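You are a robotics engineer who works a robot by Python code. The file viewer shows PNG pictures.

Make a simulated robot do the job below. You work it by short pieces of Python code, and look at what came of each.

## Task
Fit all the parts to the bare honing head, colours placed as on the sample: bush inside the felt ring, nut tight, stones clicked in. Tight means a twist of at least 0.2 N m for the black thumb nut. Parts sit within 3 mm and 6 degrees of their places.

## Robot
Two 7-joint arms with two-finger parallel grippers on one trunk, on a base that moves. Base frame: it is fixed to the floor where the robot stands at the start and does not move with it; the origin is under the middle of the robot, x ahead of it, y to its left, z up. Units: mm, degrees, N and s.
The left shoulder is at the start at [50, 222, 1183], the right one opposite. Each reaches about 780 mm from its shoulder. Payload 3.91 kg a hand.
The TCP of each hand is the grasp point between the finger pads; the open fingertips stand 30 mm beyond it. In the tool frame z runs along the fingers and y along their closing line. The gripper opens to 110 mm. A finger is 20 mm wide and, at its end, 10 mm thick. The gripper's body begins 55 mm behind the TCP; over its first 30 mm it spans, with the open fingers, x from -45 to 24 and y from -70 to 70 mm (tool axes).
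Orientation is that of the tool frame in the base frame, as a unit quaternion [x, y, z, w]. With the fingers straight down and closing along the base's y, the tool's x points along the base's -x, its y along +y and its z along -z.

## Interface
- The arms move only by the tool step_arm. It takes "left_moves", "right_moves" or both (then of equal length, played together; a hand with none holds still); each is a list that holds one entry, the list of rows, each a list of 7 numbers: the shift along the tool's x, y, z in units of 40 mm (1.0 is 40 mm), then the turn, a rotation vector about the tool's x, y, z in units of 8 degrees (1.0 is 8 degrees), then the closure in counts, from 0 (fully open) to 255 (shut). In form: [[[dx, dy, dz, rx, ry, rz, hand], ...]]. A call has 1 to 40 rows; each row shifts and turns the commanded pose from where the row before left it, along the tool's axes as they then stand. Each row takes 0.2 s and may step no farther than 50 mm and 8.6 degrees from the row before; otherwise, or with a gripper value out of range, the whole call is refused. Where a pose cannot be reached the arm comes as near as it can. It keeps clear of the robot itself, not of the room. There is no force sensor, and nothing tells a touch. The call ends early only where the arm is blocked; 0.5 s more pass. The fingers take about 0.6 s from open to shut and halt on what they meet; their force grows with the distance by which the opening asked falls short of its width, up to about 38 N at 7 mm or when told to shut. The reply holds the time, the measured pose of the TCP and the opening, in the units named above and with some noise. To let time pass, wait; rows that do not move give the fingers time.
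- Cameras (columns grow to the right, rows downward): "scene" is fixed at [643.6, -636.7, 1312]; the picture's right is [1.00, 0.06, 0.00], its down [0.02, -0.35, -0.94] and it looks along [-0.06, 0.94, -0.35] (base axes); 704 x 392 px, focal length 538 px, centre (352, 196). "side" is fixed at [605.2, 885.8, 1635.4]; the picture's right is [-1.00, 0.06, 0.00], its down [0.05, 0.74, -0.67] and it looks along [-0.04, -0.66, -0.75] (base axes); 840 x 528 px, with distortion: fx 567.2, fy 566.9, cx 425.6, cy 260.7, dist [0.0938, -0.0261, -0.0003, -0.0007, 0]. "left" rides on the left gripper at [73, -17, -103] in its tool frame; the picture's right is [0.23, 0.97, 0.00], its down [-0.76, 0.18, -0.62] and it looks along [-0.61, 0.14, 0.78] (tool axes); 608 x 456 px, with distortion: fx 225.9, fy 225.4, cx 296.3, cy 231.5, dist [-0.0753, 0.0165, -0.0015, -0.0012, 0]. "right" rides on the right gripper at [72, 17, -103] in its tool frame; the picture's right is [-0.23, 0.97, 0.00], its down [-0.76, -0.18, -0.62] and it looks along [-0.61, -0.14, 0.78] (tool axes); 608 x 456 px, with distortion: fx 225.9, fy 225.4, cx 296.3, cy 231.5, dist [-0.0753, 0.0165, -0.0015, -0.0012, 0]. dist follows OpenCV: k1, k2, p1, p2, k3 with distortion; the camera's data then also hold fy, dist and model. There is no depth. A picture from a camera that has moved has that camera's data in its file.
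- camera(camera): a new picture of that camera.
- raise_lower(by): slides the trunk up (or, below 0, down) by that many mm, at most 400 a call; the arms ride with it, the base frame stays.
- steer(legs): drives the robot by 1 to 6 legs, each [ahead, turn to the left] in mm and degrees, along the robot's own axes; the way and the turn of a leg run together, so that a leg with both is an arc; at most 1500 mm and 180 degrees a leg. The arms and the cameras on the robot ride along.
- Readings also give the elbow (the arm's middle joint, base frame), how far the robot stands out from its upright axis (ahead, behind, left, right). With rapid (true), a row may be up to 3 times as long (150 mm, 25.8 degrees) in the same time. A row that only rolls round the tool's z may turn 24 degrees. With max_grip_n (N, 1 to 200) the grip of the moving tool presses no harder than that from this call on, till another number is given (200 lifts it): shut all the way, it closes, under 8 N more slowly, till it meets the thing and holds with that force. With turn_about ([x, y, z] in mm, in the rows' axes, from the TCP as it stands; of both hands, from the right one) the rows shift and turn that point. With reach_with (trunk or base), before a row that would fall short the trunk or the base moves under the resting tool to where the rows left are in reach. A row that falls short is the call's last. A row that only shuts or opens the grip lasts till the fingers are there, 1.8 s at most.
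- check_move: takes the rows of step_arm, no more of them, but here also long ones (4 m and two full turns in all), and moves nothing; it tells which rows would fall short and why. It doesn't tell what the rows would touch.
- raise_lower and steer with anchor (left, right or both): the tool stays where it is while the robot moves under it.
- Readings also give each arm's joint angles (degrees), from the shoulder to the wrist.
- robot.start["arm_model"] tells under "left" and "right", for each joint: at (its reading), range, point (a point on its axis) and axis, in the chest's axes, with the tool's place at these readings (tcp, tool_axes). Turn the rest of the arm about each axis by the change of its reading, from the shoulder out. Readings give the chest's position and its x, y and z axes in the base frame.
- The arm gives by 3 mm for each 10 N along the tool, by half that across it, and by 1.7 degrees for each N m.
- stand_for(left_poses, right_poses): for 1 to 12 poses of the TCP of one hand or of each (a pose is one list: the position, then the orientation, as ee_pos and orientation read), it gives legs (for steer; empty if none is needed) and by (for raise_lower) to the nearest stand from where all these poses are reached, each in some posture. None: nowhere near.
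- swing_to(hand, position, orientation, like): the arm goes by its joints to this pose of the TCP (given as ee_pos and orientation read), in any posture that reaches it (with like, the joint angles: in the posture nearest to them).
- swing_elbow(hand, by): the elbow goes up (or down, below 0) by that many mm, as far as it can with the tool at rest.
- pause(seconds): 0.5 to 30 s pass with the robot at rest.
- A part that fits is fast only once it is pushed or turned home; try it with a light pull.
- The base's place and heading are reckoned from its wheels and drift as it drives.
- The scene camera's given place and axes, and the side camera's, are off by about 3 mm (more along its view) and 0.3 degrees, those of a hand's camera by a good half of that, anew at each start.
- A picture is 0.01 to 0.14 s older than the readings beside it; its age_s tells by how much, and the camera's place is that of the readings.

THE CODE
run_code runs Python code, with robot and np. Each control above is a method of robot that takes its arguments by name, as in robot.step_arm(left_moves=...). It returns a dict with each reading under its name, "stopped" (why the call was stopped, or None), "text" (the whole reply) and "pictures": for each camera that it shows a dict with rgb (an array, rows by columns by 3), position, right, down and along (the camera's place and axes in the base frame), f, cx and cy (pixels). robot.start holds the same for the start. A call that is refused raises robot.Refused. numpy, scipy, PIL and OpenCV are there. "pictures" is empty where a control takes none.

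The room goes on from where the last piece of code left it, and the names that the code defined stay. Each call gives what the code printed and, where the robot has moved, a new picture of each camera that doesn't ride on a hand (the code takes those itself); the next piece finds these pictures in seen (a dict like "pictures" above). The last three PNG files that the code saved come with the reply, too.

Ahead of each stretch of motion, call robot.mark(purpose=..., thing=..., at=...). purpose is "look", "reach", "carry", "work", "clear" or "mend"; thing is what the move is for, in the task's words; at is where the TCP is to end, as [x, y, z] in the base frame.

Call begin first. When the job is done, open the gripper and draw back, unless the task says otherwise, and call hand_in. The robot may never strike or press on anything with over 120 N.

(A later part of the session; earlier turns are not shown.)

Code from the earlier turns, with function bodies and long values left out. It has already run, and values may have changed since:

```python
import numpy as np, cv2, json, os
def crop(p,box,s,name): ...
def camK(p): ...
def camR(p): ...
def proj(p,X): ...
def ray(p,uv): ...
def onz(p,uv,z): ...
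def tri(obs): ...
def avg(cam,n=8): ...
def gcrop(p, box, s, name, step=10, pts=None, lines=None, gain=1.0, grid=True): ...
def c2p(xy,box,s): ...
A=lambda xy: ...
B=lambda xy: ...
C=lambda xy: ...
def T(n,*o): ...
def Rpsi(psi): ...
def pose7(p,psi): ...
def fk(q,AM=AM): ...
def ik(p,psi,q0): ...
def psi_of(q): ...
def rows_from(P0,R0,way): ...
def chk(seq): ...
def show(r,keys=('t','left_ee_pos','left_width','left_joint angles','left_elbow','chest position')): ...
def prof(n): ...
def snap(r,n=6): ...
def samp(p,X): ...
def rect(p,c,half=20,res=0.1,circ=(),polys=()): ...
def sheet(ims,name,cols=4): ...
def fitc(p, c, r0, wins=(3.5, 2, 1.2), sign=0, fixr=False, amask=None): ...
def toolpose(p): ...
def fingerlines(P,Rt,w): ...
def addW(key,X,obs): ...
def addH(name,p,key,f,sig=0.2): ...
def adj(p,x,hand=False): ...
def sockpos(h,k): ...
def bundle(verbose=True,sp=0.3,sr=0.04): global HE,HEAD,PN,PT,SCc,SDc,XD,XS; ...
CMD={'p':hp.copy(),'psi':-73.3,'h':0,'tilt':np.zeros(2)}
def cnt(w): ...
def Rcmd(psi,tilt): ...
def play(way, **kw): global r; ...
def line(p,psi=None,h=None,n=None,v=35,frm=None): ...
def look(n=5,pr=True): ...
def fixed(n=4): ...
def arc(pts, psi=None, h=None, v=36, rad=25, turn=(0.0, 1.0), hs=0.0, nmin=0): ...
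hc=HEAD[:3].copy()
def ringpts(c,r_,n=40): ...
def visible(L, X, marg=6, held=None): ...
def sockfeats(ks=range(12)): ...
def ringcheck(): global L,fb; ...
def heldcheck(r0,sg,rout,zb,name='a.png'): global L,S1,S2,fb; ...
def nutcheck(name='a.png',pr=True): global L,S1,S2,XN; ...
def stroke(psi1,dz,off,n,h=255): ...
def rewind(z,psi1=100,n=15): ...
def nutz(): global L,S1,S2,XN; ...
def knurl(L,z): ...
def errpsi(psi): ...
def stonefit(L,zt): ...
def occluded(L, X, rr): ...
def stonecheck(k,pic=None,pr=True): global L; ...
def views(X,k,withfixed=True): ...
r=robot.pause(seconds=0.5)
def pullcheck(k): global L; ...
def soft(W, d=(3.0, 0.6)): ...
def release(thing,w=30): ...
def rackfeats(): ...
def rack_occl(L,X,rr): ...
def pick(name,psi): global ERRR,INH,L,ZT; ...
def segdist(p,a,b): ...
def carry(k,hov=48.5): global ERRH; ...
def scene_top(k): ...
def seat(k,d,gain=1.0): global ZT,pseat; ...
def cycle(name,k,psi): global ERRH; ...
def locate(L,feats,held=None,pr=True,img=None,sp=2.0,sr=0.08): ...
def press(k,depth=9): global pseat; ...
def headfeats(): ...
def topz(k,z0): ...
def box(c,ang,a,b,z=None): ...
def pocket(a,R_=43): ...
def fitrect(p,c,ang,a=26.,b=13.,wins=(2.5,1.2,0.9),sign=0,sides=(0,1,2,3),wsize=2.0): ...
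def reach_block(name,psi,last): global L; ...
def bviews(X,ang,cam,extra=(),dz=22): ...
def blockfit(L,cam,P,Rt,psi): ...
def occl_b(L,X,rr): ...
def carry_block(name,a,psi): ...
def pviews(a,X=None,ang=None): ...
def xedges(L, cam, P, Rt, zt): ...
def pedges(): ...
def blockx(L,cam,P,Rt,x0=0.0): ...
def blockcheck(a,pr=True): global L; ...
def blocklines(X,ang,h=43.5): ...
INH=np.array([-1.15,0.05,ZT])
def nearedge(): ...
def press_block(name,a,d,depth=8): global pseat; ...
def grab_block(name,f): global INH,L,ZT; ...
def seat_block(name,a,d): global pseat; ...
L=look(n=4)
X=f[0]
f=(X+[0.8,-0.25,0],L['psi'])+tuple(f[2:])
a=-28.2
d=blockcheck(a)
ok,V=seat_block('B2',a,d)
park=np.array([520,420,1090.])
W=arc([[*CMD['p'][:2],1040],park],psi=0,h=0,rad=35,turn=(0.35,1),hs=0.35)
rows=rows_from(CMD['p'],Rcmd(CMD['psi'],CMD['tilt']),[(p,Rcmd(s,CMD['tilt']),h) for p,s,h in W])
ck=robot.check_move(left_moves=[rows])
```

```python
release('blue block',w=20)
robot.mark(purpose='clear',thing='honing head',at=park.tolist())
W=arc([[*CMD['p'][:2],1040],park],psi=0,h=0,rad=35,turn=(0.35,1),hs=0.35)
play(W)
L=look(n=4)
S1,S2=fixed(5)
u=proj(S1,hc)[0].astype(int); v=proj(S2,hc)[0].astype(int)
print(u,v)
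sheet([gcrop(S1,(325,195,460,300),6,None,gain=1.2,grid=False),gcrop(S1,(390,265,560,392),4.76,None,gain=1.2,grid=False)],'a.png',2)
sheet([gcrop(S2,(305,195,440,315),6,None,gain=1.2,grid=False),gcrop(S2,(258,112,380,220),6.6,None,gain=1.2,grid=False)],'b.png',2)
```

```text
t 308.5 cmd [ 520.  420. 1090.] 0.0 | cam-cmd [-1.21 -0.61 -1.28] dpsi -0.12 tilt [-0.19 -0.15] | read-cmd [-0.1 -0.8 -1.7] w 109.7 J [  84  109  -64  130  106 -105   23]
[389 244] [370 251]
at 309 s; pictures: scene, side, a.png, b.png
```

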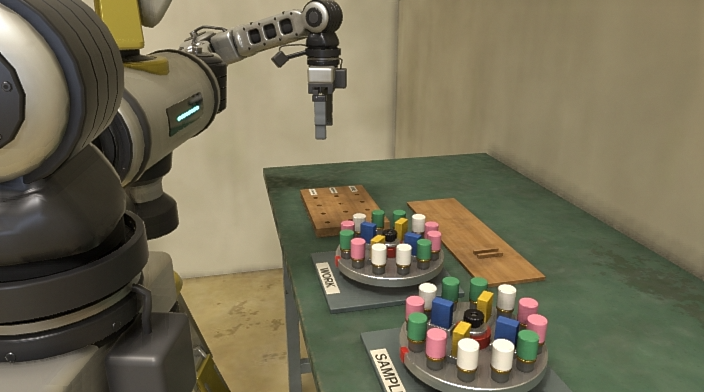

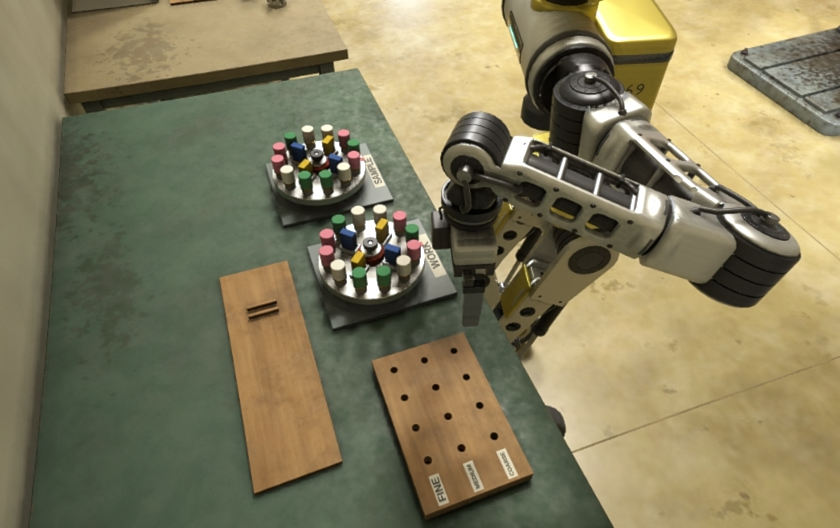

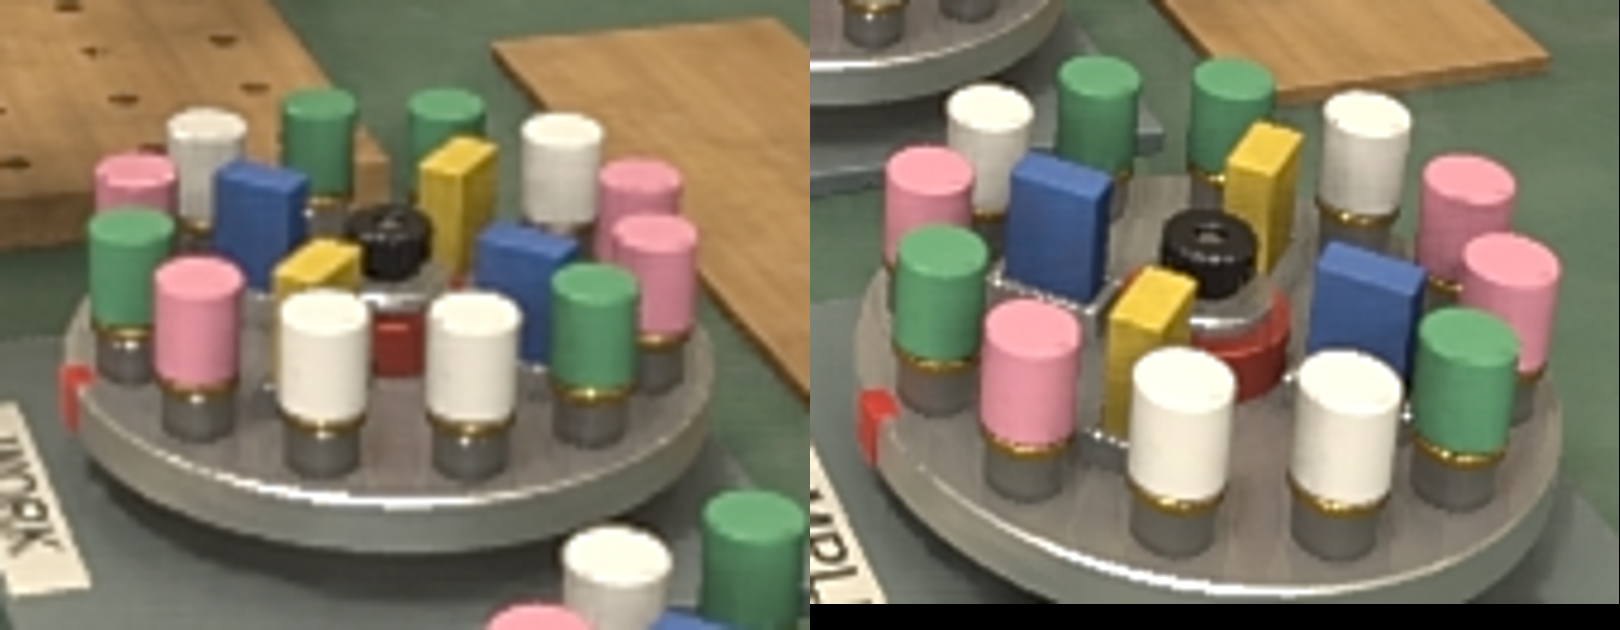

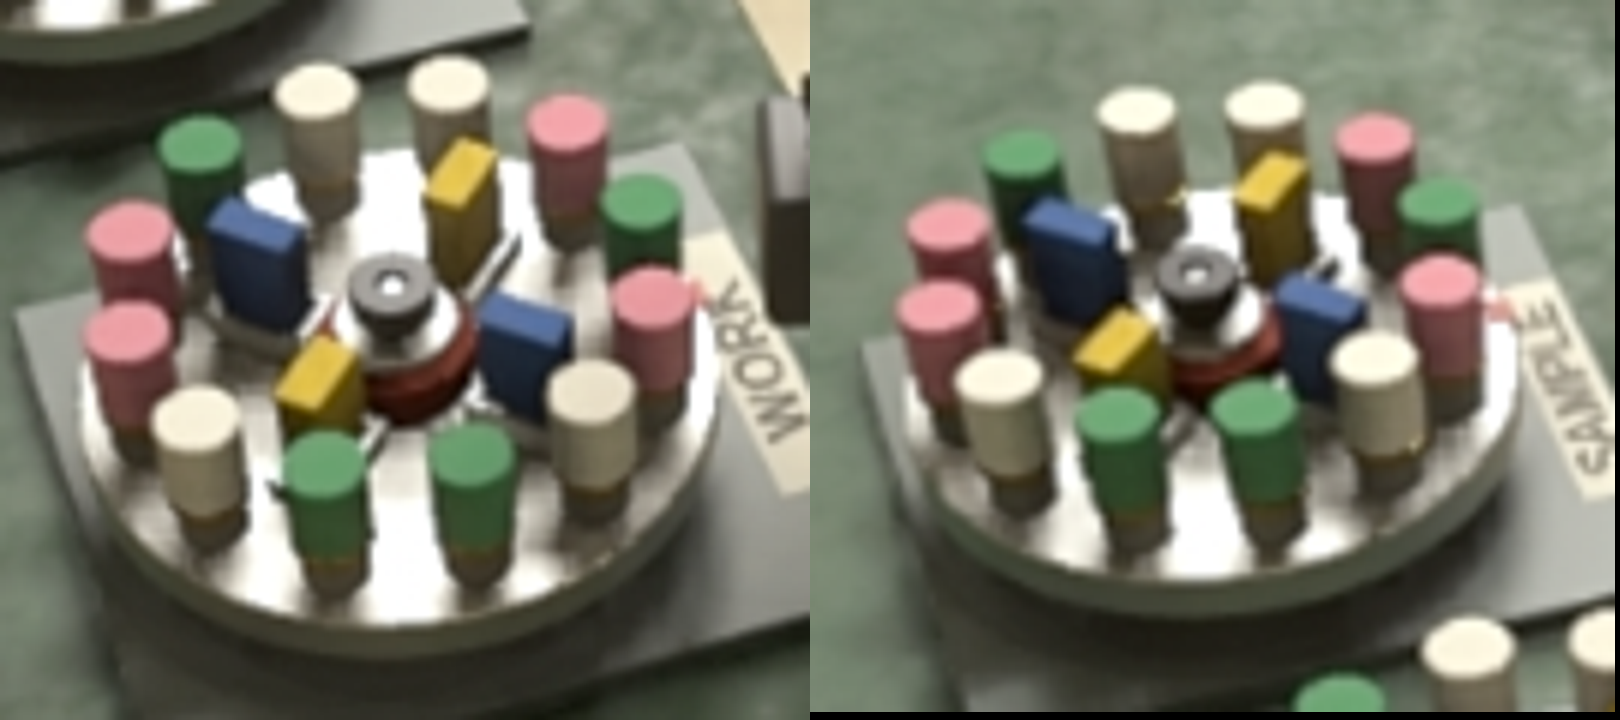

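```python
ln=[]
th=np.radians(np.arange(0,361,15))
for k in range(12):
    c=np.array(sockpos(HEAD,k))[:2]
    ln.append(np.c_[c[0]+11.5*np.cos(th),c[1]+11.5*np.sin(th),np.full(len(th),940.1)])
for a_ in (61.8,151.8,-118.2,-28.2): ln.append(box(pocket(a_),a_,25.5,13,938.2))
ln.append(np.c_[hc[0]+11.5*np.cos(th),hc[1]+11.5*np.sin(th),np.full(len(th),932.8)])
sheet([gcrop(S1,(330,200,450,290),7,None,gain=1.2,lines=[proj(S1,l) for l in ln],grid=False),gcrop(S2,(310,198,432,308),6.4,None,gain=1.2,lines=[proj(S2,l) for l in ln],grid=False)],'a.png',2)
print(r['text'][-900:])
```

```text
t: 308.5
left_ee_pos: [519.9, 419.2, 1088.3]
left_orientation: [-0.001, 1.0, -0.002, -0.001]
left_width: 109.7
left_joint angles: [84.5, 109.1, -63.5, 129.6, 105.6, -105.2, 22.8]
left_elbow: [258.2, 509.1, 1197.7]
right_ee_pos: [521.3, -469.8, 1100.3]
right_orientation: [-0.002, 1.0, 0.001, 0.0]
right_width: 109.8
right_joint angles: [94.6, 110.1, -70.3, 120.6, -78.6, 111.4, -167.5]
right_elbow: [257.5, -507.6, 1180.6]
left joints allow a turn about the tool's z of: [190.0, -150.0]
trunk travel left (down, up): [-425.0, 57.0]
robot x, y, heading: [290.4, -2.3, 0.5]
stands out: [293.0, 293.0, 572.0, 565.0]
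chest position: [289.1, -1.7, 1181.7]
chest axes: [[1.0, 0.004, 0.0], [-0.004, 1.0, -0.0001], [0.0, 0.0001, 1.0]]
at 309 s; pictures: a.png
```

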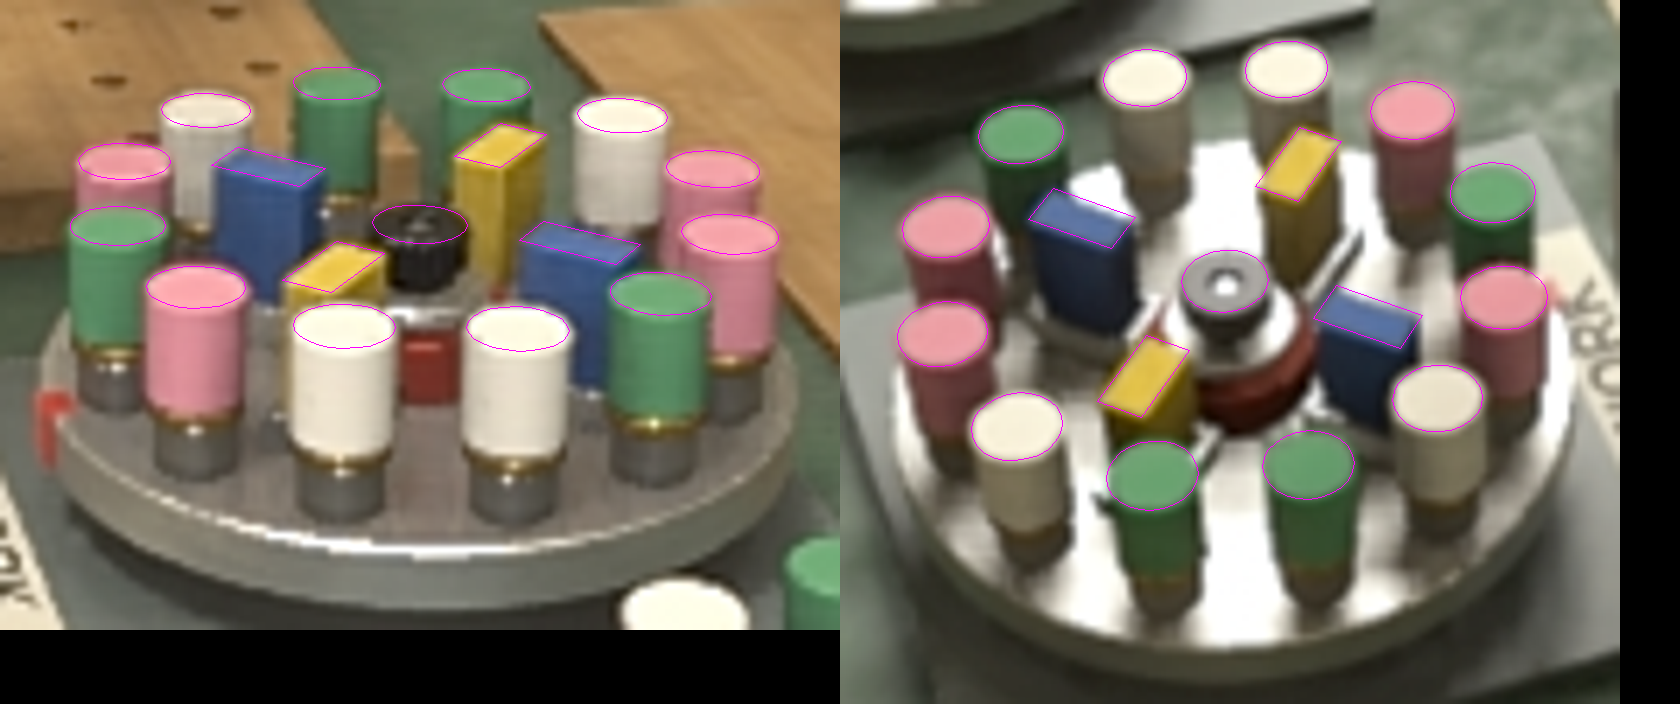

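Request:
hand_in()

```text
Handed in.
```

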